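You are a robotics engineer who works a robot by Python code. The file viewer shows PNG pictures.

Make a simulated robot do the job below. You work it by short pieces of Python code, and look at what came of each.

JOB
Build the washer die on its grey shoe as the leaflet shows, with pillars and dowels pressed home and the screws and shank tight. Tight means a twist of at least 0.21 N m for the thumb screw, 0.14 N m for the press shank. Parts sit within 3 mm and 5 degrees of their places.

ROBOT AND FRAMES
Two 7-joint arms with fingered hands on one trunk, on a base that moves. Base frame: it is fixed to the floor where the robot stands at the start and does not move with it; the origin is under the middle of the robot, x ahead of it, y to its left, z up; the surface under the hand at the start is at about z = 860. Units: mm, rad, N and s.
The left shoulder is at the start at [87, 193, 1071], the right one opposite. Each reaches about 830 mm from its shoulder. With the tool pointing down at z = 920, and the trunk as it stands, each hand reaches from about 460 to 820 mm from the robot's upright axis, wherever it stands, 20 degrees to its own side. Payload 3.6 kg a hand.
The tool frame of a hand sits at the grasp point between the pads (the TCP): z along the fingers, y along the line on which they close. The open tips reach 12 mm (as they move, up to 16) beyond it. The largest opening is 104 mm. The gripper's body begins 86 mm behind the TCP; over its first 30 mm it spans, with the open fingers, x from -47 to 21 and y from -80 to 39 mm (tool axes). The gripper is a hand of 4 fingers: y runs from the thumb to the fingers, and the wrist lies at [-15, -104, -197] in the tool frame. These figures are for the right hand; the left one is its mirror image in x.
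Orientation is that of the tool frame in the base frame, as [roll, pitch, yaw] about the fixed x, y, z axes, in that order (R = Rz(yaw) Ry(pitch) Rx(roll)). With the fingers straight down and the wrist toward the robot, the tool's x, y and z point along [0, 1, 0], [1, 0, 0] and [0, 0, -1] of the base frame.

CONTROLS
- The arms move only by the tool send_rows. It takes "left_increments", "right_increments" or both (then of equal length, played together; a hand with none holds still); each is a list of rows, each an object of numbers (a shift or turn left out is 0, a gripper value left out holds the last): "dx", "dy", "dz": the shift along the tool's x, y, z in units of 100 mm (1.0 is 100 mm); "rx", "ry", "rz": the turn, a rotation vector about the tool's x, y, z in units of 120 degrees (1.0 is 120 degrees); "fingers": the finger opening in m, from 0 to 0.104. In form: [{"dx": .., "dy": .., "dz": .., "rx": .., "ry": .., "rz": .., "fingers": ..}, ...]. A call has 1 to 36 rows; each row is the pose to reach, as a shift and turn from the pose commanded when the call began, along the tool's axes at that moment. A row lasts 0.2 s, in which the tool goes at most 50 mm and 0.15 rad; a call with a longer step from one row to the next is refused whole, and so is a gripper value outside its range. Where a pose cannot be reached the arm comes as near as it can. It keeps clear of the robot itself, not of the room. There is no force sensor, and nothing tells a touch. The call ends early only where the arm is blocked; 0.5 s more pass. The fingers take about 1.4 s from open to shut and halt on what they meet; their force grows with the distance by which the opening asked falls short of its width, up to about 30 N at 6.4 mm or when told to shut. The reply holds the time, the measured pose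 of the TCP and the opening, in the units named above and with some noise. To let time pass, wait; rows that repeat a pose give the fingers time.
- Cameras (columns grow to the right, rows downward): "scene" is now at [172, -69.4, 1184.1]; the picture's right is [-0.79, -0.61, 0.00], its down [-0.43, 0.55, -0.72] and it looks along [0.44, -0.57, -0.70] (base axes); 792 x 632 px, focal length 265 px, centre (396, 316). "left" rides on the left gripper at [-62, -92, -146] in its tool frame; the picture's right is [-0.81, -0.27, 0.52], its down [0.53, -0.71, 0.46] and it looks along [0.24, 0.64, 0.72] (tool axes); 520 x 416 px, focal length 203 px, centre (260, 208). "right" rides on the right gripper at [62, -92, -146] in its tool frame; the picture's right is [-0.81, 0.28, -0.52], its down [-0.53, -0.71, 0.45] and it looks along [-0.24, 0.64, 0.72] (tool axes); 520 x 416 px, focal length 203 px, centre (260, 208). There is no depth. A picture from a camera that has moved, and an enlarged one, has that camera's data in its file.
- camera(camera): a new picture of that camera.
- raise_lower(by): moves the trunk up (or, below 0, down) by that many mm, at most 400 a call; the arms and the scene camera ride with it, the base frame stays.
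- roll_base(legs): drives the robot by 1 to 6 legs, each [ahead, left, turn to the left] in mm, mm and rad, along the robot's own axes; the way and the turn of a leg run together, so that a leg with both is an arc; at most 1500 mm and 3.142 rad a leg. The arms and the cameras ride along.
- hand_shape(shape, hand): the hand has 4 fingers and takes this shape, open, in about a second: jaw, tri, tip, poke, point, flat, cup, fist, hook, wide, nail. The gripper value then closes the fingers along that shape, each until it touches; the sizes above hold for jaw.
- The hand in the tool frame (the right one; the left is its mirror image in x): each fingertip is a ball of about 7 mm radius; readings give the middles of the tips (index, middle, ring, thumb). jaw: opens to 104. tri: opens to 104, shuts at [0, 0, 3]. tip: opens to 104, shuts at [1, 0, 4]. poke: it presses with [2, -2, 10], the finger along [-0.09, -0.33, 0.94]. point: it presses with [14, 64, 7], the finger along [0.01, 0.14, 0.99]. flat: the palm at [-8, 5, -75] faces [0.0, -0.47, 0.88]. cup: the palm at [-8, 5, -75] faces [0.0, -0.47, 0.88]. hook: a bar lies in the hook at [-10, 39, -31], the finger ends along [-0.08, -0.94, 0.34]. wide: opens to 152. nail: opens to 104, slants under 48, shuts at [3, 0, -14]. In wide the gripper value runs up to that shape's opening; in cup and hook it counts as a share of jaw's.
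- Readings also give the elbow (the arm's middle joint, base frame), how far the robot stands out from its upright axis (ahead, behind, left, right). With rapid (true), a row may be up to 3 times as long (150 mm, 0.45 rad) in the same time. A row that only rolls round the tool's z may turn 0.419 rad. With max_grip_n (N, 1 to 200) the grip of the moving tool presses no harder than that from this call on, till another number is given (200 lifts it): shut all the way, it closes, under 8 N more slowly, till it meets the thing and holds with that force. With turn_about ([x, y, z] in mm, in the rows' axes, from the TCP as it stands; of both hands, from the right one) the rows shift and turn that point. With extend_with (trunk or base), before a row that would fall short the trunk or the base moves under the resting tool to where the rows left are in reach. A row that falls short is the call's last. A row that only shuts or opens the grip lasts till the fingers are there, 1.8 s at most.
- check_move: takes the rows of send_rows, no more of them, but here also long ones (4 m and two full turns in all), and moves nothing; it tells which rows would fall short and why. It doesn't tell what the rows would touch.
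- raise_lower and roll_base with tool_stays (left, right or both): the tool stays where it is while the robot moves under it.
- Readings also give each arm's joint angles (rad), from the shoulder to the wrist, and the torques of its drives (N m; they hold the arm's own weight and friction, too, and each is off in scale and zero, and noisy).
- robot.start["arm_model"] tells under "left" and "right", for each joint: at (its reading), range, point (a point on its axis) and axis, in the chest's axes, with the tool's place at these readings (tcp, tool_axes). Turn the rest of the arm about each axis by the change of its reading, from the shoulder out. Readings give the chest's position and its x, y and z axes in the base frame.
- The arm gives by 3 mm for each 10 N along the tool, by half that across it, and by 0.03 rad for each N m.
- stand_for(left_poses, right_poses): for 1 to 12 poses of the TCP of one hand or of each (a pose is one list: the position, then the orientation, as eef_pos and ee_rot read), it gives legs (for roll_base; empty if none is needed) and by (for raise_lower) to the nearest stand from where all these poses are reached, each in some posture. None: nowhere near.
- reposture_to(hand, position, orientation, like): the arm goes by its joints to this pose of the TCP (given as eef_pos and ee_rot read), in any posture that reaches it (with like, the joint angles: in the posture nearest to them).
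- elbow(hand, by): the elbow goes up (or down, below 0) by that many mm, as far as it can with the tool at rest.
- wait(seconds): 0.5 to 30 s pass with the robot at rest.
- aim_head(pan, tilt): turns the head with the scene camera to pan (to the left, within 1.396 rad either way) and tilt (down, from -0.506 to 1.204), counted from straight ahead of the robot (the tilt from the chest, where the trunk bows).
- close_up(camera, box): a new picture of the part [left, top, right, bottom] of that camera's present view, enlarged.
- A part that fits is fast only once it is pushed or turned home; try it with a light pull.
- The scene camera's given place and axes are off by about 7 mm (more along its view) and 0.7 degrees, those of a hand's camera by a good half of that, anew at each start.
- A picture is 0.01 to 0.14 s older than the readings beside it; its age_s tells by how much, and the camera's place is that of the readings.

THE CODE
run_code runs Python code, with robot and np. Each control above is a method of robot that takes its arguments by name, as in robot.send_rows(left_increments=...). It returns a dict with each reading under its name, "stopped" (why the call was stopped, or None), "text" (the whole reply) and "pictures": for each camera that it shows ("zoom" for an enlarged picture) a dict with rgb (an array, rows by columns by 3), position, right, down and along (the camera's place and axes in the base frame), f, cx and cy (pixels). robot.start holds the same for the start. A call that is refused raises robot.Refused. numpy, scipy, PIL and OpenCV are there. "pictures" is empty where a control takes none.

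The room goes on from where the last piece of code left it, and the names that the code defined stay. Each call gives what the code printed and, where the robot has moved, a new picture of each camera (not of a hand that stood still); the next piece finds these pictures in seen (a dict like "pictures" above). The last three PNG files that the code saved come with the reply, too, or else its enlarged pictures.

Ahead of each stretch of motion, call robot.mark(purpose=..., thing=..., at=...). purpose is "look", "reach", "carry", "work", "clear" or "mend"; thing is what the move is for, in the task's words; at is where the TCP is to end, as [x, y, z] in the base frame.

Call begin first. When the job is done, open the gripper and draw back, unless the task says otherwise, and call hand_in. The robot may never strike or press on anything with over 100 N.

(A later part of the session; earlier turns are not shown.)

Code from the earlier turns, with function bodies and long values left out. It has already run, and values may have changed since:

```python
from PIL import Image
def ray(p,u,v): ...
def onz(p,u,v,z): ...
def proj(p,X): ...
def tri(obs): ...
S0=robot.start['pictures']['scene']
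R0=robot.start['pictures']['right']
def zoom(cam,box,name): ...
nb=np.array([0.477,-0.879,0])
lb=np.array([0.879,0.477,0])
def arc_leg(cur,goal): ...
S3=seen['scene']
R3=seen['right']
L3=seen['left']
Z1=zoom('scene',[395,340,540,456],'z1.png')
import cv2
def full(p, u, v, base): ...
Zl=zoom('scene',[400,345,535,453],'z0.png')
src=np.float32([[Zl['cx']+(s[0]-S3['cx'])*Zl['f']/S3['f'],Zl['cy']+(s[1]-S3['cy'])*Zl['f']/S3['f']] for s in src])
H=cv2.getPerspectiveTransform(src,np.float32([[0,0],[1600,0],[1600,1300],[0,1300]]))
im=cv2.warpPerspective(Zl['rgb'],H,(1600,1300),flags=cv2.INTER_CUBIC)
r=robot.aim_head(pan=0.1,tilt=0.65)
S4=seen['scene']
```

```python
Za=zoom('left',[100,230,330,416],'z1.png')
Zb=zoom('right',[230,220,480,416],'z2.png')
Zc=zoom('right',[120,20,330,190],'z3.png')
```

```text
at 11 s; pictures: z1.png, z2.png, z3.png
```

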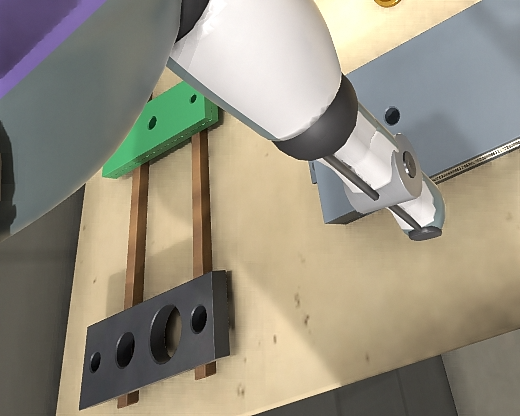

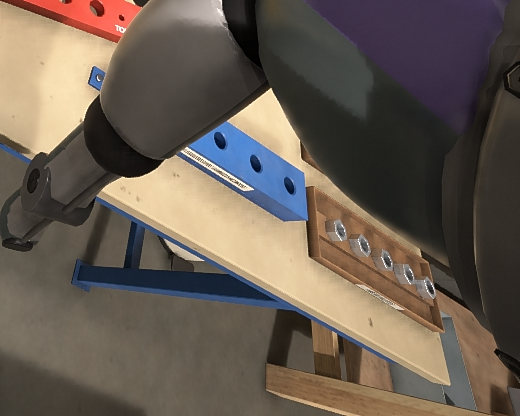

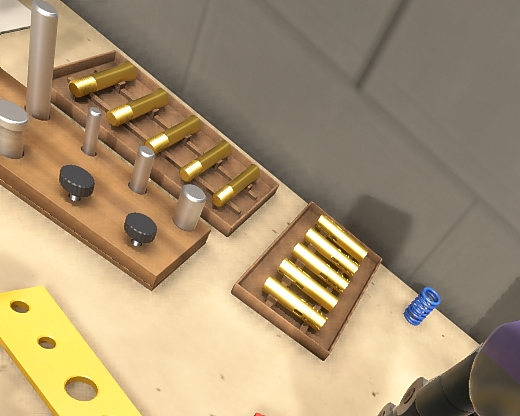

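```python
def B(X): X=np.array(X);return np.array([X@nb,X@lb,X[2]])
for n,(u,v,z) in dict(spr1=(193,254,866),btnS=(169,266,870),green=(171,280,895),black=(85,334,892),bush1=(239,291,868),bush2=(303,297,868),sp1=(367,308,875),pil1=(423,280,890),pil2=(447,283,890),dow1=(472,284,890),dow2=(497,285,890),shank=(524,287,890),pun1=(427,297,890),pun2=(459,299,890),scr1=(492,303,890),scr2=(525,305,890),spr2=(617,267,866),yel=(578,370,876),red=(735,347,886),btnL=(697,401,882),wall=(620,255,866),edge=(400,420,866)).items():
    print(n,np.round(B(onz(S4,u,v,z))))
ZS1=zoom('scene',[195,270,305,358],'z1.png')
ZS2=zoom('scene',[290,280,400,368],'z2.png')
ZS3=zoom('left',[290,180,430,292],'z3.png')
```

```text
spr1 [726. 742. 866.]
btnS [639. 743. 870.]
green [530. 630. 895.]
black [345. 636. 892.]
bush1 [543. 483. 868.]
bush2 [536. 325. 868.]
sp1 [500. 171. 875.]
pil1 [604.  59. 890.]
pil2 [597.   4. 890.]
dow1 [599. -52. 890.]
dow2 [ 601. -107.  890.]
shank [ 599. -165.  890.]
pun1 [533.  48. 890.]
pun2 [533. -18. 890.]
scr1 [526. -84. 890.]
scr2 [ 526. -148.  890.]
spr2 [ 779. -462.  866.]
yel [ 371. -192.  876.]
red [ 444. -466.  886.]
btnL [ 326. -326.  882.]
wall [ 862. -513.  866.]
edge [261.  77. 866.]
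at 11 s; pictures: z1.png, z2.png, z3.png
```

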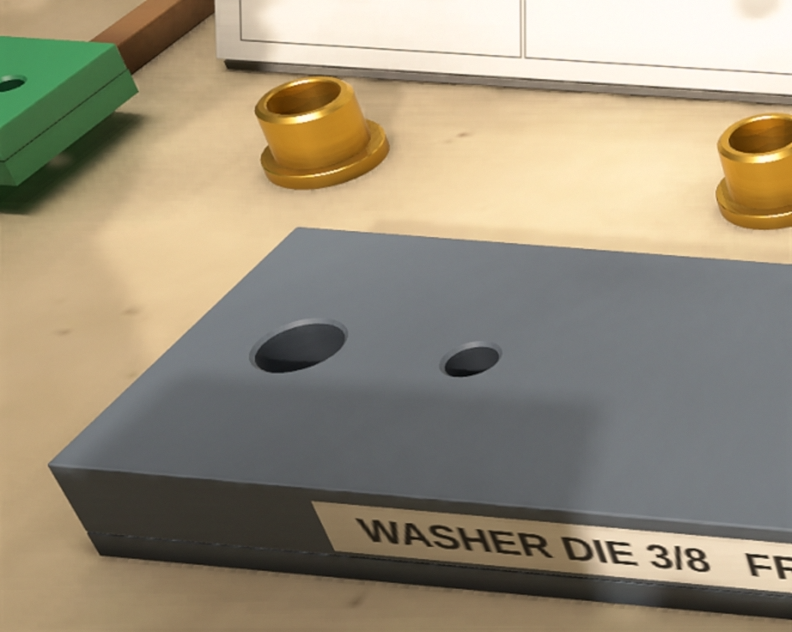

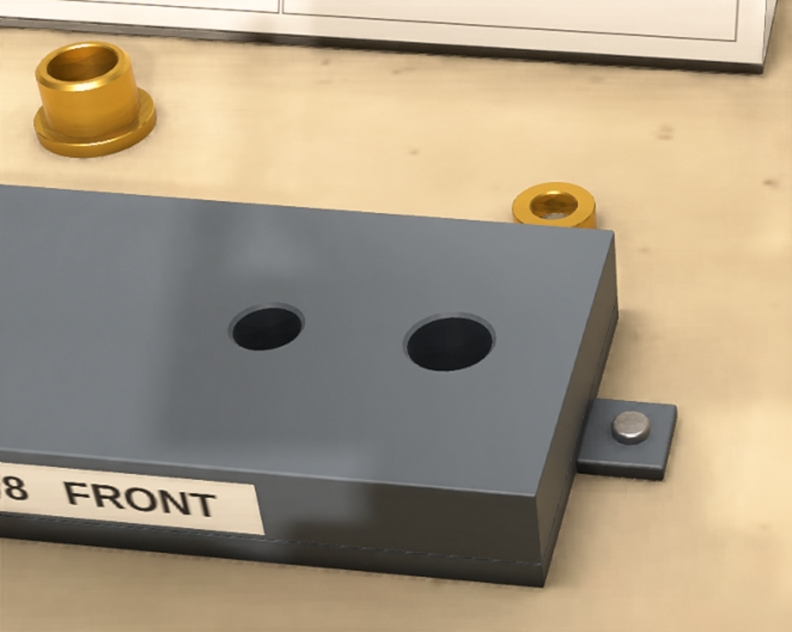

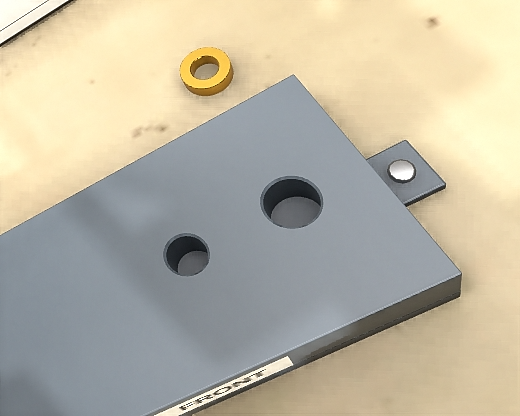

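```python
def vz(base,box):
    W,Hh=2*base['cx'],2*base['cy']
    s=min(W/(box[2]-box[0]),Hh/(box[3]-box[1]))
    w,h=W/s,Hh/s
    x0=np.clip((box[0]+box[2])/2-w/2,0,W-w);y0=np.clip((box[1]+box[3])/2-h/2,0,Hh-h)
    q={k:v for k,v in base.items() if k!='rgb'};q['f']=base['f']*s;q['cx']=(base['cx']-x0)*s;q['cy']=(base['cy']-y0)*s
    return q
print({k:v for k,v in ZS1.items() if k!='rgb'});print(vz(S4,[195,270,305,358]))
for i in range(4):
    q=robot.camera(camera='left')['pictures']['left'];print(q['position'],repr(q['along'].tolist()))
for i in range(4):
    q=robot.camera(camera='scene')['pictures']['scene'];print(q['position'],repr(q['along'].tolist()))
ZR1=zoom('left',[340,10,520,170],'z1.png')
ZR2=zoom('right',[55,0,215,140],'z2.png')
ZR3=zoom('scene',[403,222,553,342],'z3.png')
```

```text
{'position': array([  81.1,  -24.3, 1195.1]), 'right': array([-0.819, -0.574,  0.   ]), 'down': array([-0.346,  0.495, -0.797]), 'along': array([ 0.457, -0.653, -0.604]), 'f': 1906.1, 'cx': 1444.5, 'cy': 330.4, 'age_s': 0.045}
{'position': array([  81.1,  -24.3, 1195.1]), 'right': array([-0.819, -0.574,  0.   ]), 'down': array([-0.346,  0.495, -0.797]), 'along': array([ 0.457, -0.653, -0.604]), 'f': 1906.0545454545452, 'cx': np.float64(1444.5454545454545), 'cy': np.float64(330.3636363636364), 'age_s': 0.045}
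[ 306.2 -147.8 1216.2] [0.5273, -0.4431, -0.725]
[ 306.2 -147.8 1216.2] [0.5273, -0.4431, -0.725]
[ 306.2 -147.8 1216.2] [0.5273, -0.4431, -0.725]
[ 306.2 -147.8 1216.2] [0.5273, -0.4431, -0.725]
[  81.1  -24.3 1195.1] [0.4573, -0.6528, -0.604]
[  81.1  -24.3 1195.1] [0.4573, -0.6528, -0.604]
[  81.1  -24.3 1195.1] [0.4573, -0.6528, -0.604]
[  81.1  -24.3 1195.1] [0.4573, -0.6528, -0.604]
at 11 s; pictures: z1.png, z2.png, z3.png
```

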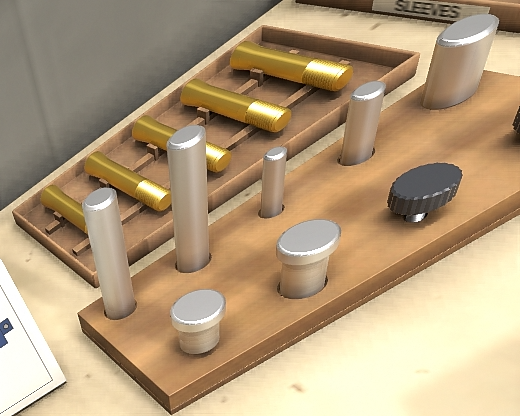

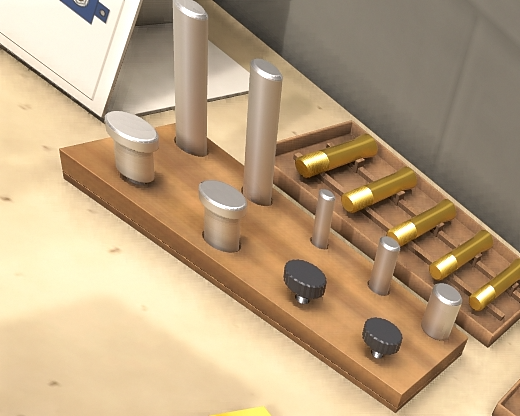

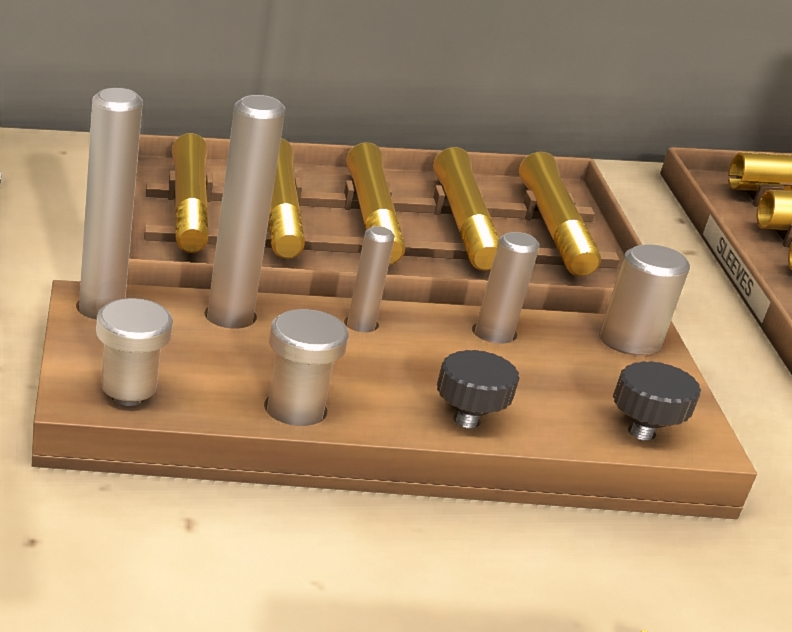

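```python
from scipy.optimize import least_squares
from scipy.spatial.transform import Rotation as Rot
OBS=[]  # (cam, pic, stand, name, u, v)
def add(cam,p,stand,d):
    q={k:v for k,v in p.items() if k!='rgb'}
    for n,(u,v) in d.items(): OBS.append((cam,q,stand,n,u,v))
add('scene',vz(S0,[200,260,440,400]),0,dict(sFL=(46,320),sBL=(169,181),sBR=(699,244),sFR=(671,406),H1=(173,252),H2=(263,263.5),H3=(517.5,296.5),H4=(616.5,310),ring=(660,219),sFRb=(668,448)))
add('scene',ZS1,1,dict(sFL=(49,465),sBL=(298,227),H1=(298.5,345.5),H2=(471,359)))
add('scene',ZS2,1,dict(sBR=(613,231),sFR=(535,496),H3=(267,326),H4=(449.5,341),ring=(554,204),sFRb=(544,587)))
add('left',ZS3,1,dict(sBR=(293,74),sFR=(461,275),H3=(186.5,255.5),H4=(292,202),ring=(206,67),sFRb=(461,296)))
add('right',vz(R0,[0,0,260,208]),0,dict(sFL=(169,228),sBL=(291,263),H1=(228,270),H2=(218,307),kFL=(170,52),kBL=(227,77),kBR=(202,151),kFR=(131,127),k1=(197,72),k2=(188,89),k3=(178,113),k4=(169,132),gFL=(342,132),gBL=(383,149),gBR=(381,221),gFR=(333,204),g1=(362,147),g2=(361,174),g3=(359,204)))
add('right',vz(R0,[0,208,340,416]),0,dict(sFR=(40,191),sBR=(189,188),H3=(142,110),H4=(130,155),ring=(233,170),pun1=(273,292),pun2=(268,389),pil2=(379,337)))
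add('scene',vz(S0,[430,190,640,340]),0,dict(pil1=(160,149),pil2=(287,159),dow1=(375,271),dow2=(498,282),shank=(620,302),pun1=(168,344),pun2=(321,360),scr1=(463,399),rFL=(76,431),rFLb=(69,464),rBL=(79,298)))
add('scene',vz(S3,[90,440,340,632]),1,dict(pil1=(169,199),pil2=(317,156),dow1=(443,211),dow2=(553,173),shank=(649,146),pun1=(183,417),pun2=(374,339),scr1=(530,297),scr2=(660,243),rFL=(48,607),rFR=(736,283),rFRb=(736,318),rBL=(114,389)))
add('left',ZR1,1,dict(pil1=(100,197),pil2=(187,135),dow1=(275,153),dow2=(368,90),shank=(467,29),pun1=(198,305),pun2=(308,238),scr1=(426,181),rBL=(79,313),rFL=(169,397),rFLb=(171,414)))
add('right',ZR2,1,dict(pil1=(190,7),pil2=(266,68),dow1=(327,194),dow2=(390,243),shank=(447,294),pun1=(132,126),pun2=(222,194),scr1=(305,274),scr2=(382,332),rFL=(60,149),rFLb=(64,179),rFR=(401,390),rFRb=(398,409)))
add('scene',ZR3,1,dict(pil1=(118,96),pil2=(260,104),dow1=(379,233),dow2=(518,241),shank=(657,259),pun1=(134,316),pun2=(309,327),scr1=(478,369),scr2=(657,382),rFL=(34,422),rFLb=(32,466),rFR=(756,474),rFRb=(738,518),rBL=(53,281)))
add('scene',vz(S0,[0,180,280,400]),0,dict(kFL=(52,442),kBL=(167,370),kBR=(408,403),kFR=(316,484),k1=(137,408),k2=(197,417),k3=(275,429),k4=(338,437),gFL=(369,240),gBL=(432,198),gBR=(625,217),gFR=(576,261),g1=(421,218),g2=(498,228),g3=(579,237)))
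add('scene',vz(S4,[0,200,260,408]),1,dict(kFL=(72,436),kBL=(186,371),kBR=(424,391),kFR=(334,460),k1=(154,404),k2=(216,410),k3=(291,417),k4=(356,423),gFL=(388,256),gBL=(454,219),gBR=(641,231),gFR=(589,269),g1=(439,237),g2=(517,242),g3=(596,248)))
add('left',vz(L3,[100,230,330,416]),1,dict(kFL=(80,410),kBL=(87,326),kBR=(212,273),kFR=(216,359),k1=(96,362),k2=(125,350),k3=(165,334),k4=(199,318),g2=(152,123),g3=(193,99),H2=(392,116)))
add('scene',vz(S3,[280,470,500,632]),1,dict(yBL=(86,456),yBR=(463,378),yFR=(501,510),yFL=(67,615),y1=(121,520),y2=(225,497),y3=(350,469),y4=(443,448),dBL=(473,192),dFL=(565,241),d1=(540,191),d2=(581,144),d3=(611,111),d4=(645,73),d5=(670,46),btnL=(629,346)))
add('scene',vz(S4,[520,200,792,420]),1,dict(yBL=(23,408),yBR=(331,509),yFR=(343,585),yFL=(4,465),y1=(44,445),y2=(116,470),y3=(216,504),y4=(300,534),dBL=(390,415),dFL=(476,486),d1=(467,444),d2=(535,435),d3=(590,429),d4=(657,421),d5=(710,415),btnL=(527,573)))
add('right',vz(R3,[120,20,330,190]),1,dict(y1=(20,307),y2=(46,342),y3=(81,388),yBL=(44,287)))
CAL={c:np.zeros(6) for c in ('scene','left','right')}
STAND={}
def cp(p,cam,cal=None,st=None):
    c=CAL[cam] if cal is None else cal
    M=np.array([p['right'],p['down'],p['along']]).T
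    U,_,Vt=np.linalg.svd(M);M=U@Vt
    pos=np.array(p['position'])+M@c[:3];M=M@Rot.from_rotvec(c[3:]).as_matrix()
    if st is not None:
        Rz=Rot.from_rotvec([0,0,st[2]]).as_matrix();pos=Rz@pos+[st[0],st[1],0];M=Rz@M
    q=dict(p);q.update(position=pos,right=M[:,0],down=M[:,1],along=M[:,2]);return q
def BA(refstand=1,stand_sig=(3,3,0.005),verbose=True):
    names=sorted({o[3] for o in OBS});names=[n for n in names if sum(o[3]==n for o in OBS)>=2]
    obs=[o for o in OBS if o[3] in names]
    stands=sorted({o[2] for o in obs}-{refstand})
    X0=[tri([(cp(o[1],o[0]),o[4],o[5]) for o in obs if o[3]==n])[0] for n in names]
    cams=['scene','left','right'];sig={'scene':[5,5,8,.01,.01,.01],'left':[3,3,4,.006,.006,.006],'right':[3,3,4,.006,.006,.006]}
    x0=np.concatenate([CAL[c] for c in cams]+[np.zeros(3)]*len(stands)+X0)
    ns=18+3*len(stands);idx={n:i for i,n in enumerate(names)}
    groups={}
    for o in obs: groups.setdefault(id(o[1]),[]).append(o)
    def res(x):
        out=[];X=x[ns:].reshape(-1,3)
        for g in groups.values():
            o=g[0];st=x[18+3*stands.index(o[2]):][:3] if o[2] in stands else None
            q=cp(o[1],o[0],x[6*cams.index(o[0]):][:6],st)
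            d=X[[idx[a[3]] for a in g]]-q['position'];z=d@q['along']
            uv=np.c_[q['cx']+q['f']*(d@q['right'])/z,q['cy']+q['f']*(d@q['down'])/z]
            s=np.hypot(0.8,q['f']*0.0004)
            out.append(((uv-np.array([[a[4],a[5]] for a in g]))/s).ravel())
        for i,c in enumerate(cams): out.append(x[6*i:6*i+6]/sig[c])
        for i in range(len(stands)): out.append(x[18+3*i:21+3*i]/stand_sig)
        return np.concatenate(out)
    s=least_squares(res,x0,loss='soft_l1',x_scale='jac')
    cov=np.linalg.pinv(s.jac.T@s.jac);sd=np.sqrt(np.diag(cov))
    for i,c in enumerate(cams):
        CAL[c]=s.x[6*i:6*i+6]
        if verbose: print(c,CAL[c][:3],CAL[c][3:]*1000,'sd',sd[6*i:6*i+3],sd[6*i+3:6*i+6]*1000)
    for i,t in enumerate(stands):
        STAND[t]=s.x[18+3*i:21+3*i]
        if verbose: print('stand',t,STAND[t]*[1,1,1000],sd[18+3*i:21+3*i]*[1,1,1000])
    r_=res(s.x);k=0
    for g in groups.values():
        e=r_[k:k+2*len(g)].reshape(-1,2);k+=2*len(g)
        if verbose: print(g[0][0],g[0][2],round(g[0][1]['f']),'rms %.2f'%np.sqrt((e**2).mean()),[(a[3],np.round(b,1).tolist()) for a,b in zip(g,e) if np.abs(b).max()>2])
    return {n:s.x[ns+3*i:ns+3*i+3] for n,i in idx.items()},{n:sd[ns+3*i:ns+3*i+3] for n,i in idx.items()}
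P,SD=BA()
for n in P: print(n,np.round(P[n],1),np.round(B(P[n]),1),np.round(SD[n],1))
```

```text
scene [ 2.551  4.183 -0.021] [-6.248  9.046 -2.142] sd [0.809 1.047 1.078] [1.169 0.891 0.465]
left [-2.19  -1.436  3.677] [-6.167 -6.702 -0.58 ] sd [2.171 1.554 2.628] [2.497 2.757 1.165]
right [-4.86  -2.225  2.712] [-4.832  2.382 -4.95 ] sd [3.711 1.684 1.935] [1.646 2.716 1.357]
stand 0 [-0.269  0.472 -0.385] [0.971 0.625 0.668]
scene 0 876 rms 0.60 []
scene 1 1906 rms 0.25 []
scene 1 1906 rms 0.23 []
left 1 756 rms 0.67 []
right 0 407 rms 0.85 [('kBR', [-3.1, 2.2])]
right 0 311 rms 0.58 []
scene 0 1001 rms 1.02 [('scr1', [3.0, 0.3])]
scene 1 841 rms 0.99 [('pun1', [0.4, -2.5]), ('rFR', [0.0, -2.3])]
left 1 529 rms 0.70 []
right 1 604 rms 1.47 [('rFR', [-1.0, 4.4]), ('rFRb', [-1.9, 4.5])]
scene 1 1398 rms 0.55 []
scene 0 751 rms 0.60 []
scene 1 806 rms 0.77 [('gBL', [-2.2, -0.3])]
left 1 455 rms 0.74 []
scene 1 955 rms 0.30 []
scene 1 762 rms 0.36 []
right 1 498 rms 0.38 []
H1 [ 530.5 -172.8  893. ] [404.9 383.9 893. ] [5.2 2.4 4. ]
H2 [ 489.7 -194.3  893.3] [404.4 337.8 893.3] [4.7 2.6 3.9]
H3 [ 380.9 -252.4  893.1] [403.5 214.4 893.1] [3.6 3.2 3.9]
H4 [ 340.3 -273.9  893.2] [403.1 168.5 893.2] [3.2 3.4 3.8]
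btnL [-141.  -439.4  884. ] [ 318.9 -333.6  884. ] [2.3 5.6 4.3]
d1 [-127.6 -531.8  885.5] [ 406.6 -365.8  885.5] [2.1 6.9 4.3]
d2 [-160.5 -563.7  885.5] [ 418.9 -410.   885.5] [2.6 7.4 4.4]
d3 [-187.1 -587.8  886. ] [ 427.4 -444.8  886. ] [3.  7.8 4.4]
d4 [-222.2 -622.2  884.7] [ 440.9 -492.1  884.7] [3.5 8.4 4.6]
d5 [-250.8 -649.9  883.5] [ 451.6 -530.5  883.5] [3.9 8.9 4.6]
dBL [ -91.8 -532.4  888.2] [ 424.2 -334.7  888.2] [1.8 7.  4.4]
dFL [-134.5 -510.4  875. ] [ 384.5 -361.7  875. ] [2.2 6.6 4.4]
dow1 [ 232.4 -551.1  928.3] [595.3 -58.5 928.3] [2.3 6.2 3.4]
dow2 [ 183.2 -577.5  928.2] [ 595.  -114.4  928.2] [1.8 6.5 3.4]
g1 [ 834.5 -135.   894.3] [516.7 669.1 894.3] [8.8 2.1 4.3]
g2 [ 781.5 -164.   893.5] [516.9 608.7 893.5] [8.1 2.4 4.2]
g3 [ 727.  -192.9  893.2] [516.4 547.  893.2] [7.5 2.7 4.2]
gBL [ 862.7 -151.8  892.9] [544.9 685.9 892.9] [9.2 2.3 4.3]
gBR [ 726.7 -224.8  893.2] [544.2 531.6 893.2] [7.5 3.  4.2]
gFL [ 836.1 -103.7  892.3] [490.  685.5 892.3] [8.7 1.8 4.3]
gFR [ 696.5 -176.6  895. ] [487.4 528.  895. ] [7.1 2.5 4.1]
k1 [750.1  28.7 890.5] [332.6 673.1 890.5] [7.7 0.9 4.2]
k2 [714.9  10.6 891.3] [331.7 633.5 891.3] [7.3 0.9 4.2]
k3 [673.7 -11.3 890.9] [331.3 586.8 890.9] [6.8 1.  4.2]
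k4 [639.7 -29.8 891.5] [331.3 548.1 891.5] [6.4 1.1 4.2]
kBL [774.9  11.3 891.5] [359.7 686.5 891.5] [8.  0.9 4.3]
kBR [639.3 -60.8 892. ] [358.4 533.  892. ] [6.8 1.3 4.3]
kFL [750.7  60.  890.4] [305.3 688.5 890.4] [7.7 0.9 4.2]
kFR [613.4 -13.  891. ] [304. 533. 891.] [6.2 1.  4.2]
pil1 [ 330.3 -498.2  980.4] [595.5  52.7 980.4] [3.2 5.6 2.9]
pil2 [ 281.2 -524.3  980.5] [594.9  -2.9 980.5] [2.7 5.9 2.9]
pun1 [ 286.6 -442.9  922.1] [526.   40.6 922.1] [2.8 5.1 3.5]
pun2 [ 228.6 -473.3  922.1] [525.1 -24.9 922.1] [2.2 5.4 3.4]
rBL [ 360.  -506.2  885.6] [616.6  75.  885.6] [3.6 5.9 4. ]
rFL [ 307.3 -407.3  885.2] [504.6  75.8 885.2] [3.  4.7 3.8]
rFLb [ 307.4 -407.2  864.2] [504.5  75.9 864.2] [3.  4.8 4.1]
rFR [  71.  -531.5  885.9] [ 501.  -191.1  885.9] [1.  6.2 3.9]
rFRb [  70.8 -533.9  863.8] [ 503.  -192.5  863.8] [1.1 6.6 4.4]
ring [ 375.6 -354.1  872.3] [490.4 161.2 872.3] [3.6 4.2 4.1]
sBL [ 580.5 -201.4  893.5] [454.  414.2 893.5] [5.7 2.7 4. ]
sBR [ 336.2 -332.6  892.7] [452.7 136.9 892.7] [3.2 4.  3.8]
sFL [ 535.3 -114.5  892.4] [356.  415.9 892.4] [5.2 1.8 4. ]
sFR [ 289.5 -245.4  892.6] [353.8 137.5 892.6] [2.7 3.1 3.8]
sFRb [ 289.  -245.1  864. ] [353.3 137.2 864. ] [2.8 3.1 4.1]
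scr1 [ 171.  -504.8  908.9] [525.3 -90.4 908.9] [1.7 5.7 3.6]
scr2 [ 113.2 -535.5  908.4] [ 524.7 -156.   908.4] [1.3 6.2 3.7]
shank [ 133.9 -603.6  923.8] [ 594.5 -170.2  923.8] [1.4 6.8 3.4]
y1 [  67.1 -409.2  873.2] [ 391.6 -136.2  873.2] [1.  4.8 3.9]
y2 [  29.4 -411.   874. ] [ 375.3 -170.2  874. ] [0.9 4.8 3.9]
y3 [ -18.4 -414.5  874.1] [ 355.6 -213.9  874.1] [1.  4.8 3.9]
y4 [ -55.2 -415.4  875.9] [ 338.8 -246.6  875.9] [1.3 5.3 4.3]
yBL [  84.8 -436.8  871.8] [ 424.5 -133.8  871.8] [1.1 5.1 3.9]
yBR [ -68.7 -444.1  875.5] [ 357.6 -272.2  875.5] [1.5 5.7 4.4]
yFL [  81.8 -386.9  866.5] [ 379.1 -112.6  866.5] [1.1 5.  4.5]
yFR [ -71.9 -388.3  877.6] [ 307.  -248.4  877.6] [1.5 5.  4.3]
at 11 s; pictures: none, as the robot has not moved
```

```python
HB=-1.081
nb=np.array([np.cos(HB),np.sin(HB),0]);lb=np.array([-np.sin(HB),np.cos(HB),0])
RB=np.array([nb,lb,[0,0,1]]).T
def B(X): return np.array(X,float)@RB
def W(n,l=None,z=None):
    v=np.array(n,float) if l is None else np.array([n,l,z],float)
    return RB@v
def Rdown(yaw):  # yaw of tool y from the bench normal (left positive), in degrees
    return Rot.from_euler('xyz',[np.pi,0,np.pi/2+HB+np.radians(yaw)]).as_matrix()
def eul(R): return Rot.from_matrix(R).as_euler('xyz').tolist()
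AM=robot.start['arm_model']
def FK(h,q):
    m=AM[h];R=np.eye(3);t=np.zeros(3);pts=[];axs=[]
    for i in range(7):
        p=np.array(m['point'][i]);a=np.array(m['axis'][i]);a=a/np.linalg.norm(a)
        pts.append(R@p+t);axs.append(R@a)
        Ri=Rot.from_rotvec(a*(q[i]-m['at'][i])).as_matrix()
        t=t+R@(p-Ri@p);R=R@Ri
    return R@np.array(m['tcp'])+t,R@np.array(m['tool_axes']).T,np.array(pts),np.array(axs)
def chest(rd): return np.array(rd['chest position']),np.array(rd['chest axes']).T
def chest_at(n,l,hd,rd=None):
    Rz=Rot.from_euler('z',HB+np.radians(hd)).as_matrix()
    c,Rc=chest(robot.start);return W(n,l,0)+Rz@c,Rz@Rc
def IK(h,pos,R,ch,q0,elz=None):
    c,Rc=ch;pt=Rc.T@(pos-c);Rt=Rc.T@R;rg=np.array(AM[h]['range'])
    def f(q):
        p,Rq,pts,_=FK(h,q)
        e=[(p-pt),Rot.from_matrix(Rq@Rt.T).as_rotvec()*200,(q-q0)*0.3]
        if elz is not None: e.append([0.05*((Rc@pts[3]+c)[2]-elz)])
        return np.concatenate(e)
    s=least_squares(f,np.clip(q0,rg[:,0]+.021,rg[:,1]-.021),bounds=(rg[:,0]+.02,rg[:,1]-.02))
    p,Rq,pts,_=FK(h,s.x);return s.x,np.linalg.norm(s.fun[:6]),pts@Rc.T+c
for h in ('left','right'):
    p,R,pts,_=FK(h,r[h+'_joint angles']);c,Rc=chest(r);print(h,Rc@p+c,r[h+'_eef_pos'],Rc@pts[3]+c,r[h+'_elbow'])
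print(robot.check_move(right_increments=[dict(dx=3,dy=2,dz=1)]))
for n in ['H1','H2','H3','H4','pil1','pil2','dow1','dow2','shank','k1','k4','g1','g3']: print(n,np.round(B(P[n]),1))
for st in [(-80,100,20),(-70,150,10),(-80,170,0)]:
    ch=chest_at(*st);print(st)
    for h,nm,pos,yaw in [('right','pil1',(595,53,1000),10),('right','shank',(595,-170,915),0),('right','H1',(404,384,990),45),('right','H1',(404,384,915),45),('right','H4',(404,168,990),25),('right','H4',(404,168,915),25),('left','black',(331,610,885),0),('left','shoe',(404,276,905),0),('left','green',(517,608,885),0),('right','yel',(365,-192,872),25)]:
        q,e,pts=IK(h,W(pos),Rdown(yaw),ch,np.array(AM[h]['at']),1050)
        print('  ',h,nm,np.round(q,2),round(e,1),'elbow',np.round(B(pts[3])),'wrist',np.round(B(pts[5])))
```

```text
left [ 407.333 -197.597 1069.533] [406.7, -198.9, 1069.2] [ 480.879   84.535 1072.699] [478.8, 83.8, 1073.5]
right [-241.99  -367.911 1109.983] [-241.5, -367.7, 1109.3] [-447.043 -122.033 1112.659] [-448.5, -123.0, 1115.6]
{'stopped': None, 'text': 'every row is in reach\nright fingertips at the last pose, as now bent (base frame): [[151.0, -443.0, 1006.0], [137.0, -453.0, 1005.0], [122.0, -461.0, 1009.0], [89.0, -344.0, 1007.0]]', 'every row is in reach': '', 'right fingertips at the last pose, as now bent (base frame)': [[151.0, -443.0, 1006.0], [137.0, -453.0, 1005.0], [122.0, -461.0, 1009.0], [89.0, -344.0, 1007.0]], 'pictures': {}}
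H1 [402.  386.9 893. ]
H2 [401.9 340.8 893.3]
H3 [401.9 217.4 893.1]
H4 [401.8 171.5 893.2]
pil1 [595.1  57.1 980.4]
pil2 [594.9   1.5 980.5]
dow1 [595.6 -54.1 928.3]
dow2 [ 595.8 -110.   928.2]
shank [ 595.7 -165.8  923.8]
k1 [327.6 675.4 890.5]
k4 [327.2 550.5 891.5]
g1 [511.7 672.9 894.3]
g3 [512.3 550.8 893.2]
(-80, 100, 20)
   right pil1 [ 1.99  0.86 -0.9   1.65  0.99 -1.66  0.74] 0.0 elbow [ 351. -183. 1050.] wrist [ 495.   20. 1197.]
   right shank [ 1.6   1.41 -0.79  1.67  1.15 -1.25  0.59] 0.0 elbow [ 238. -313. 1050.] wrist [ 491. -185. 1112.]
   right H1 [ 2.06  0.12 -1.05  1.6   0.93 -1.67  0.83] 0.0 elbow [ 365.   46. 1050.] wrist [ 341.  300. 1187.]
   right H1 [ 2.08  0.22 -1.33  1.67  0.97 -1.43  0.98] 0.0 elbow [ 372.   19. 1050.] wrist [ 341.  300. 1112.]
   right H4 [ 2.02  0.71 -0.96  2.23  1.13 -1.87  1.18] 0.0 elbow [ 368. -139. 1050.] wrist [ 316.  110. 1187.]
   right H4 [ 2.04  0.83 -1.27  2.3   1.01 -1.63  1.3 ] 0.0 elbow [ 357. -169. 1050.] wrist [ 316.  110. 1112.]
   left black [ 1.88  1.29 -1.19  1.76  1.45 -1.05  0.11] 0.0 elbow [ -61.  624. 1050.] wrist [ 227.  625. 1082.]
   left shoe [ 2.07  0.54 -1.36  2.03  0.99 -1.47  1.11] 0.0 elbow [ 154.  536. 1050.] wrist [ 300.  291. 1102.]
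   left green [ 2.05  0.62 -1.24  0.86  1.43 -1.07 -0.16] 0.0 elbow [ 133.  554. 1050.] wrist [ 413.  623. 1082.]
   right yel [ 2.28  2.21 -1.63  2.34  1.51 -0.99  0.06] 0.0 elbow [   9. -358. 1050.] wrist [ 277. -250. 1069.]
(-70, 150, 10)
   right pil1 [ 2.02  0.72 -0.92  1.57  1.   -1.62  0.64] 0.0 elbow [ 328. -165. 1050.] wrist [ 495.   20. 1197.]
   right shank [ 1.9   1.23 -1.09  1.54  1.19 -1.22  0.47] 0.0 elbow [ 225. -283. 1050.] wrist [ 491. -185. 1112.]
   right H1 [ 2.06  0.03 -1.07  1.65  0.97 -1.65  0.8 ] 0.0 elbow [ 354.   45. 1050.] wrist [ 341.  300. 1187.]
   right H1 [ 2.08  0.13 -1.34  1.71  0.99 -1.41  0.94] 0.0 elbow [ 359.   17. 1050.] wrist [ 341.  300. 1112.]
   right H4 [ 2.03  0.64 -0.97  2.22  1.16 -1.81  1.1 ] 0.0 elbow [ 338. -144. 1050.] wrist [ 316.  110. 1187.]
   right H4 [ 2.05  0.76 -1.28  2.29  1.03 -1.56  1.2 ] 0.0 elbow [ 325. -172. 1050.] wrist [ 316.  110. 1112.]
   left black [ 2.95  1.64 -2.27  2.04  1.39 -1.03  0.28] 0.0 elbow [ -59.  666. 1057.] wrist [ 227.  625. 1082.]
   left shoe [ 2.07  0.64 -1.35  2.2   0.97 -1.6   1.31] 0.0 elbow [ 216.  563. 1050.] wrist [ 300.  291. 1102.]
   left green [ 2.02  1.01 -1.29  1.34  1.36 -1.06  0.16] 0.0 elbow [ 125.  633. 1050.] wrist [ 413.  623. 1082.]
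   right yel [ 2.33  2.   -1.69  2.22  1.57 -0.99 -0.05] 0.0 elbow [   0. -333. 1050.] wrist [ 277. -250. 1069.]
(-80, 170, 0)
   right pil1 [ 2.04  0.44 -0.89  1.35  0.93 -1.58  0.5 ] 0.0 elbow [ 299. -134. 1050.] wrist [ 495.   20. 1197.]
   right shank [ 2.02  0.92 -1.18  1.31  1.18 -1.2   0.37] 0.0 elbow [ 217. -254. 1050.] wrist [ 491. -185. 1112.]
   right H1 [ 2.05 -0.14 -1.06  1.51  0.96 -1.59  0.66] 0.0 elbow [ 312.   46. 1050.] wrist [ 341.  300. 1187.]
   right H1 [ 2.08 -0.04 -1.35  1.57  1.02 -1.34  0.81] 0.0 elbow [ 317.   18. 1050.] wrist [ 341.  300. 1112.]
   right H4 [ 2.04  0.48 -1.02  2.08  1.12 -1.73  0.97] 0.0 elbow [ 295. -144. 1050.] wrist [ 316.  110. 1187.]
   right H4 [ 2.07  0.58 -1.31  2.15  1.03 -1.48  1.08] 0.0 elbow [ 282. -170. 1050.] wrist [ 316.  110. 1112.]
   left black [ 2.41  1.88 -1.72  2.13  1.38 -1.06  0.29] 0.0 elbow [ -58.  669. 1050.] wrist [ 227.  625. 1082.]
   left shoe [ 2.05  0.81 -1.32  2.29  0.97 -1.65  1.38] 0.0 elbow [ 242.  570. 1050.] wrist [ 300.  291. 1102.]
   left green [ 1.9   1.26 -1.19  1.49  1.34 -1.06  0.23] 0.0 elbow [ 126.  652. 1050.] wrist [ 413.  623. 1082.]
   right yel [ 2.68  1.7  -2.04  2.09  1.56 -0.99 -0.04] 0.0 elbow [   1. -335. 1052.] wrist [ 277. -250. 1069.]
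at 11 s; pictures: scene
```

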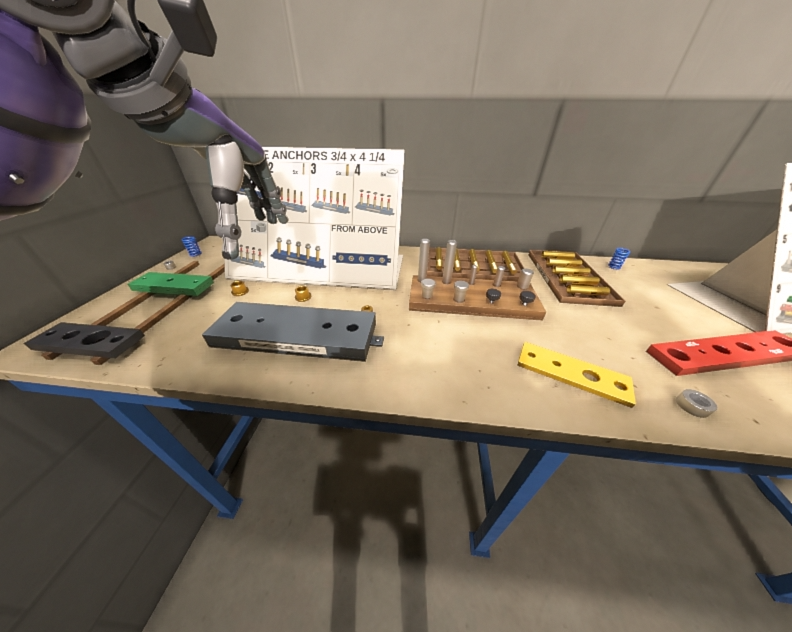

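```python
from scipy.spatial.transform import Slerp
RD=r
def upd(x):
    global RD
    if 'right_eef_pos' in x: RD=x
    if x.get('stopped'): print('STOPPED:',x['stopped'])
    return x
def pose(h,rd=None):
    rd=rd or RD
    return np.array(rd[h+'_eef_pos'],float),Rot.from_euler('xyz',rd[h+'_ee_rot']).as_matrix()
def yawtilt(R):
    y=B(R[:,1]);z=B(R[:,2]);return np.degrees(np.arctan2(y[1],y[0])),np.degrees(z[:2])
def show(*hs):
    for h in hs or ('left','right'):
        p,R=pose(h);y,t=yawtilt(R)
        print(h,'t',RD['t'],'pos',np.round(B(p),1),'yaw %.1f'%y,'lean',np.round(t,2),'w',RD[h+'_gripper_width'],RD[h+'_shape'],'elbow',np.round(B(RD[h+'_elbow'])))
        print('   tips',RD[h+'_fingertips'],'q',RD[h+'_joint angles'],'tq',RD[h+'_joint torques'])
def dense(p0,R0,wps):
    # wps: (bench pos, R or yaw or None, fingers mm or None, blend radius)
    ps=[p0];Rs=[R0];fs=[None];bl=[0]
    for w in wps:
        w=list(w)+[None]*(4-len(w))
        ps.append(W(w[0]));Rs.append(Rs[-1] if w[1] is None else (Rdown(w[1]) if np.isscalar(w[1]) else w[1]));fs.append(w[2]);bl.append(25 if w[3] is None else w[3])
    n=len(ps)-1;sl=Slerp(np.arange(n+1),Rot.from_matrix(Rs));L=[max(np.linalg.norm(ps[i+1]-ps[i]),1e-6) for i in range(n)]
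    u=np.linspace(0,n,n*200+1);X=np.array([np.interp(u,np.arange(n+1),np.array(ps)[:,k]) for k in range(3)]).T
    for i in range(1,n):
        a=min(bl[i]/L[i-1],.5 if i>1 else .9);b=min(bl[i]/L[i],.5 if i<n-1 else .9)
        if bl[i]<=0: continue
        m=(u>=i-a)&(u<=i+b);t=np.where(u[m]<i,(u[m]-(i-a))/a*.5,.5+(u[m]-i)/b*.5)[:,None]
        A=ps[i]+(ps[i-1]-ps[i])*a;C=ps[i]+(ps[i+1]-ps[i])*b
        X[m]=(1-t)**2*A+2*t*(1-t)*ps[i]+t**2*C
    return u,X,sl(u),fs
def timing(X,Rs,v,w,acc,v0=None,vend=None,slow=None):
    ds=np.maximum(np.linalg.norm(np.diff(X,axis=0),axis=1),(Rs[:-1].inv()*Rs[1:]).magnitude()*v/w)+1e-6
    s=np.r_[0,np.cumsum(ds)];vm=np.full(len(s),float(v))
    if v0: vm[s<v0[0]]=np.minimum(v,v0[1])
    if vend: vm[s>s[-1]-vend[0]]=np.minimum(v,vend[1])
    vm[0]=vm[-1]=8
    for i in range(1,len(s)): vm[i]=min(vm[i],np.sqrt(vm[i-1]**2+2*acc*ds[i-1]))
    for i in range(len(s)-2,-1,-1): vm[i]=min(vm[i],np.sqrt(vm[i+1]**2+2*acc*ds[i]))
    return np.r_[0,np.cumsum(ds/((vm[1:]+vm[:-1])/2))]
def plan(paths,v=200,w=0.6,acc=350,v0=None,vend=None,start=None):
    D={};N=1
    for h,wps in paths.items():
        p0,R0=pose(h) if not start or h not in start else start[h]
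        u,X,Rs,fs=dense(p0,R0,wps);T=timing(X,Rs,v,w,acc,v0,vend);D[h]=(p0,R0,u,X,Rs,fs,T);N=max(N,int(np.ceil(T[-1]/0.2)))
    out={}
    for h,(p0,R0,u,X,Rs,fs,T) in D.items():
        rows=[];sl=Slerp(u,Rs)
        for k in range(1,N+1):
            uk=min(float(np.interp(T[-1]*k/N,T,u)),u[-1]);x=np.array([np.interp(uk,u,X[:,j]) for j in range(3)])
            d=R0.T@(x-p0)/100;rv=Rot.from_matrix(R0.T@sl(uk).as_matrix()).as_rotvec()/np.radians(120)
            row=dict(zip(('dx','dy','dz','rx','ry','rz'),[round(float(a),5) for a in np.r_[d,rv]]))
            f=fs[min(max(int(np.ceil(uk-1e-9)),1),len(fs)-1)]
            if f is not None: row['fingers']=f/1000
            rows.append(row)
        out[h+'_increments']=rows
    return out
def go(paths,grip=None,check=True,**k):
    a=plan(paths,**k)
    n=len(next(iter(a.values())))
    assert n<=36,n
    if check:
        t=robot.check_move(**a)['text']
        if 'every row is in reach' not in t or 'short' in t: raise RuntimeError(t)
    if grip: a['max_grip_n']=grip
    x=upd(robot.send_rows(**a));show(*paths.keys());return x
def mark(purpose,thing,at): robot.mark(purpose=purpose,thing=thing,at=[float(a) for a in np.round(W(at),1)])
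def stand(): 
    x,y,hd=RD['robot x, y, heading'];b=B([x,y,0]);return round(b[0],1),round(b[1],1),round(np.degrees(hd-HB),2)
def roll(n,l,hd,**k):
    g=W(n,l,0);return upd(robot.roll_base(legs=[arc_leg(RD['robot x, y, heading'],[g[0],g[1],HB+np.radians(hd)])],**k))
def look(pt):
    c,Rc=chest(RD);hd=RD['robot x, y, heading'][2]
    o=c+np.array([np.cos(hd),np.sin(hd),0])*125+[0,0,125];d=W(pt)-o
    return upd(robot.aim_head(pan=float(np.clip(np.arctan2(d[1],d[0])-hd,-1.39,1.39)),tilt=float(np.clip(np.arctan2(-d[2],np.hypot(d[0],d[1])),-.5,1.2))))
mark('reach','first pillar',(595,57,1005))
roll(-80,120,15);print(stand())
upd(robot.hand_shape(shape='tri',hand='right'));show()
```

```text
(np.float64(-79.2), np.float64(124.6), np.float64(14.84))
left t 13.9 pos [ 369.8  454.6 1069.5] yaw 14.8 lean [-0.02 -0.06] w 103.8 jaw elbow [ 116.  599. 1074.]
   tips [[-6.0, 58.2, 2.5], [11.2, 59.1, 4.0], [27.9, 60.1, -0.3], [-0.4, -58.8, 2.1]] q [2.084, 0.838, -0.757, 1.95, 1.199, -1.93, 0.848] tq [12.39, 1.14, 5.04, -0.2, -0.47, 0.4, -0.06]
right t 13.9 pos [ 372.  -214.4 1109.9] yaw 14.7 lean [-0.07 -0.08] w 102.1 tri elbow [  82. -353. 1116.]
   tips [[9.3, 58.1, 3.2], [-9.1, 59.7, 3.6], [-25.4, -7.7, -50.5], [-0.3, -58.6, 1.5]] q [1.868, 1.805, -0.48, 1.937, 1.803, -1.646, 0.251] tq [3.1, 3.75, 5.13, -2.26, -0.14, 0.61, 0.01]
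at 14 s; pictures: scene, right, left
```

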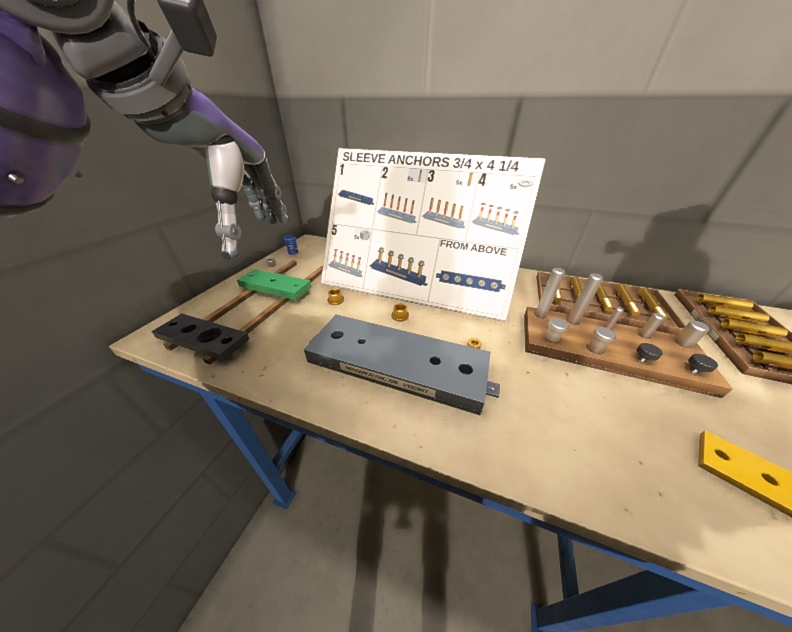

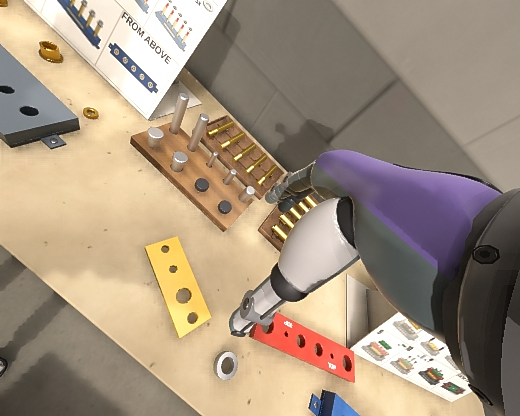

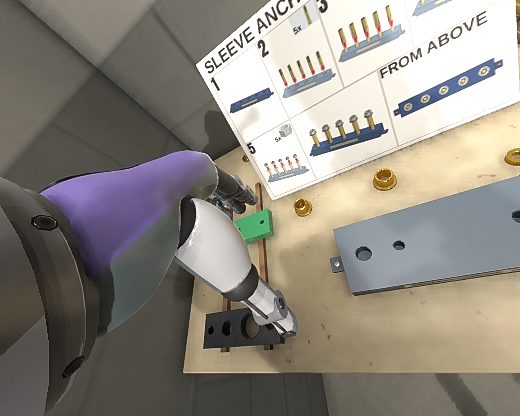

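```python
S5,R5,L5=seen['scene'],seen['right'],seen['left']
Z1=zoom('left',[200,130,300,210],'z1.png')
Z2=zoom('left',[320,160,520,320],'z2.png')
Z3=zoom('scene',[235,215,345,303],'z3.png')
print(B(onz(cp(L5,'left'),245,158,868)))
```

```text
[761.636 608.012 868.   ]
at 14 s; pictures: z1.png, z2.png, z3.png
```

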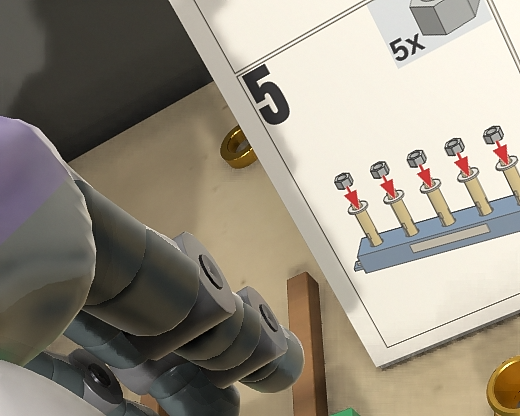

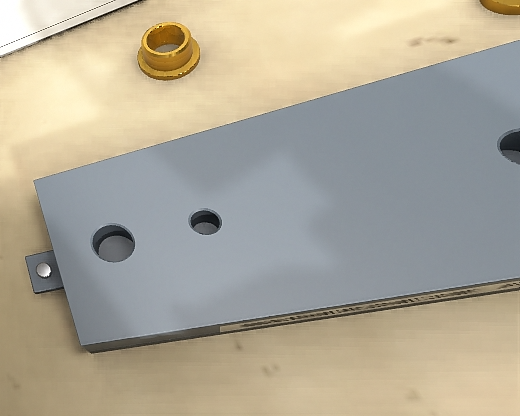

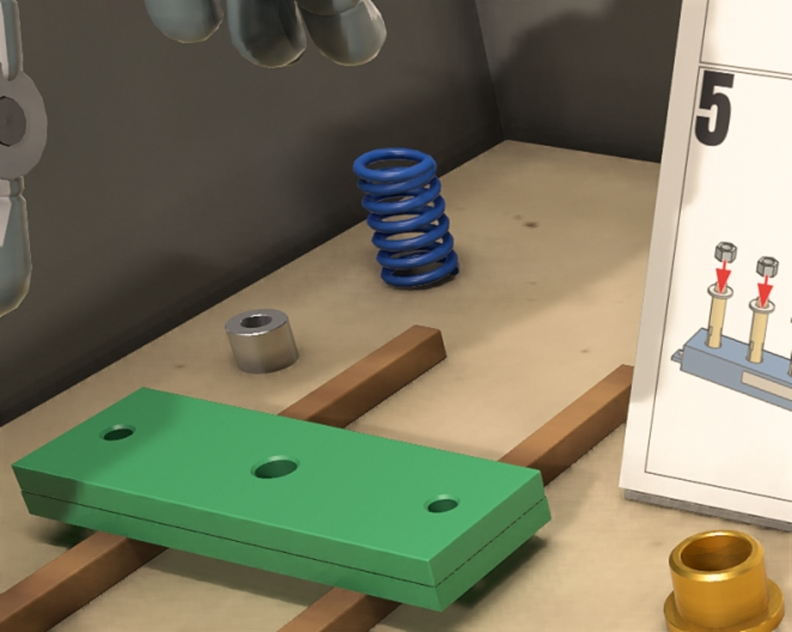

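```python
add('left',Z2,2,dict(sBL=(33,180),sFL=(81,345),H1=(113.5,243),H2=(205.5,221.5)))
add('scene',Z3,2,dict(gFL=(11,465),gBL=(143,387),gBR=(541,469),gFR=(429,561),g1=(118,432),g2=(275,467),g3=(442,504),btnS=(257,321),spr1=(395,163)))
add('scene',vz(S4,[0,200,260,408]),1,dict(btnS=(513,190),spr1=(574,119)))
add('right',vz(R0,[0,0,260,208]),0,dict(btnS=(427,173)))
add('scene',vz(S0,[0,180,280,400]),0,dict(btnS=(494,164),spr1=(552,85)))
mark('reach','first pillar',(595,57,1005))
go({'right':[((560,30,1030),12,46,60),((595,57,1005),12,46)],'left':[((330,590,1020),-25,80)]})
def zat(cam,pt,half,name):
    p=cp(seen_pic(cam),cam);u,v=proj(p,W(pt));hw=max(half,p['cx']/6.0);hh=hw*p['cy']/p['cx']
    u=np.clip(u,hw,2*p['cx']-hw);v=np.clip(v,hh,2*p['cy']-hh)
    return zoom(cam,[round(u-hw),round(v-hh),round(u+hw),round(v+hh)],name)
def seen_pic(cam): return robot.camera(camera=cam)['pictures'][cam]
Z1=zat('right',(595,40,970),90,'z1.png')
Z2=zat('left',(402,290,893),110,'z2.png')
Z3=zat('scene',(402,280,893),105,'z3.png')
```

```text
right t 17.4 pos [ 594.4   52.8 1006.2] yaw 12.2 lean [-0.    0.18] w 45.2 tri elbow [ 341. -162. 1035.]
   tips [[8.7, 30.1, 4.0], [-8.7, 30.1, 4.6], [-25.0, -7.0, -54.4], [0.4, -30.5, 3.0]] q [1.939, 0.709, -0.773, 1.566, 0.923, -1.695, 0.593] tq [16.38, 1.73, 5.77, 1.55, -0.26, 0.51, 0.02]
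left t 17.4 pos [ 331.7  587.7 1019.9] yaw -24.9 lean [ 0.06 -0.22] w 80.3 jaw elbow [   8.  637. 1050.]
   tips [[-5.8, 46.8, 4.1], [10.6, 46.9, 3.6], [26.3, 48.0, -0.1], [0.2, -48.1, 2.6]] q [1.813, 1.201, -0.616, 1.628, 1.677, -1.581, -0.29] tq [10.76, 4.14, 5.62, 0.8, 0.18, 0.5, -0.03]
at 17 s; pictures: scene, right, left, z1.png, z2.png, z3.png
```

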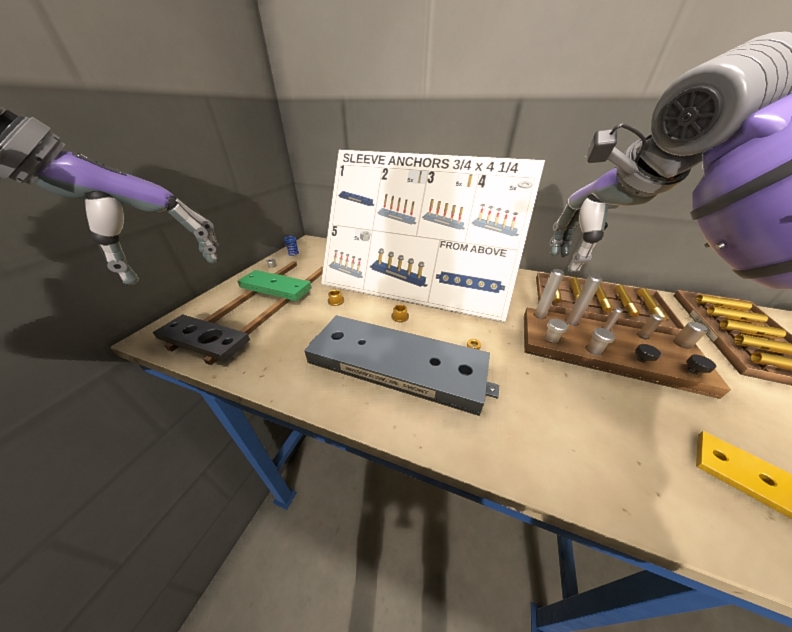

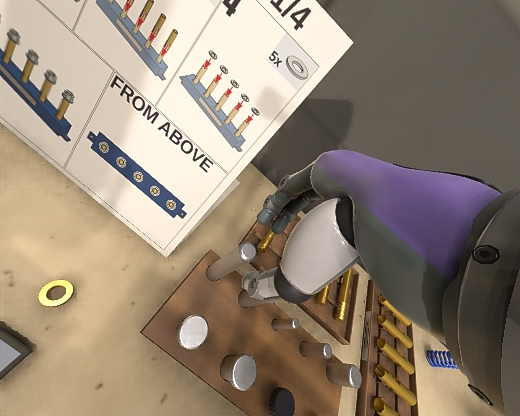

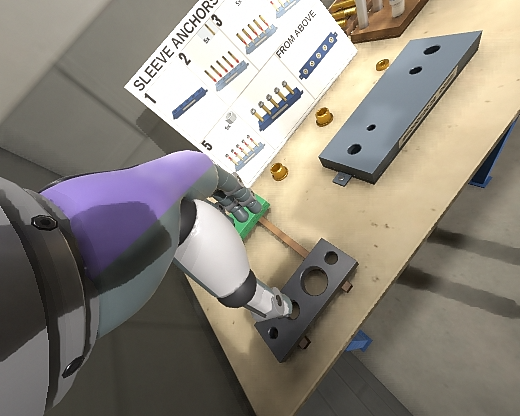

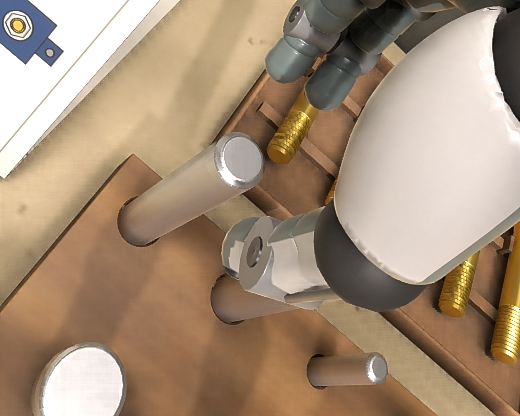

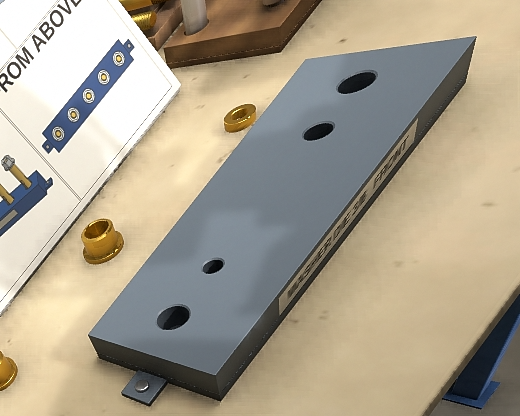

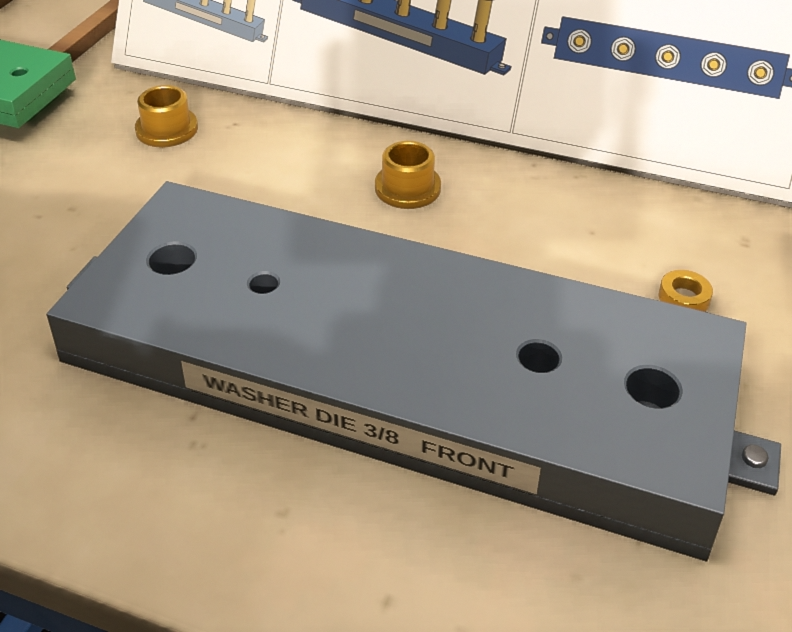

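```python
add('right',Z1,2,dict(pil1=(241,159),dow1=(378,368),pun1=(84,388),rBL=(134,154)))
add('left',Z2,2,dict(sBL=(88,336),sFL=(217,375),sFR=(476,36),sBR=(306,59),H1=(173.5,317.5),H2=(213,266),H3=(318.5,130.5),H4=(357,82),ring=(240,115)))
add('scene',Z3,2,dict(sBL=(167,181),sFL=(47,315),sFR=(723,514),sBR=(746,323),H1=(172,258),H2=(263.5,282),H3=(539,355.5),H4=(653.5,386.5),ring=(686,285),sFRb=(709,561),g3=(19,71),bush1=(163,96),bush2=(408,153)))
add('scene',ZS1,1,dict(bush1=(303,97)));add('scene',ZS2,1,dict(bush2=(82,65)));add('left',Z2,2,dict(bush2=(96,229)))
ZA=Z1
Z1=zoom('right',[215,290,373,416],'z1.png')
Z2=zoom('scene',[520,250,740,410],'z2.png')
Z3=zoom('left',[240,230,410,366],'z3.png')
```

```text
at 17 s; pictures: z1.png, z2.png, z3.png
```

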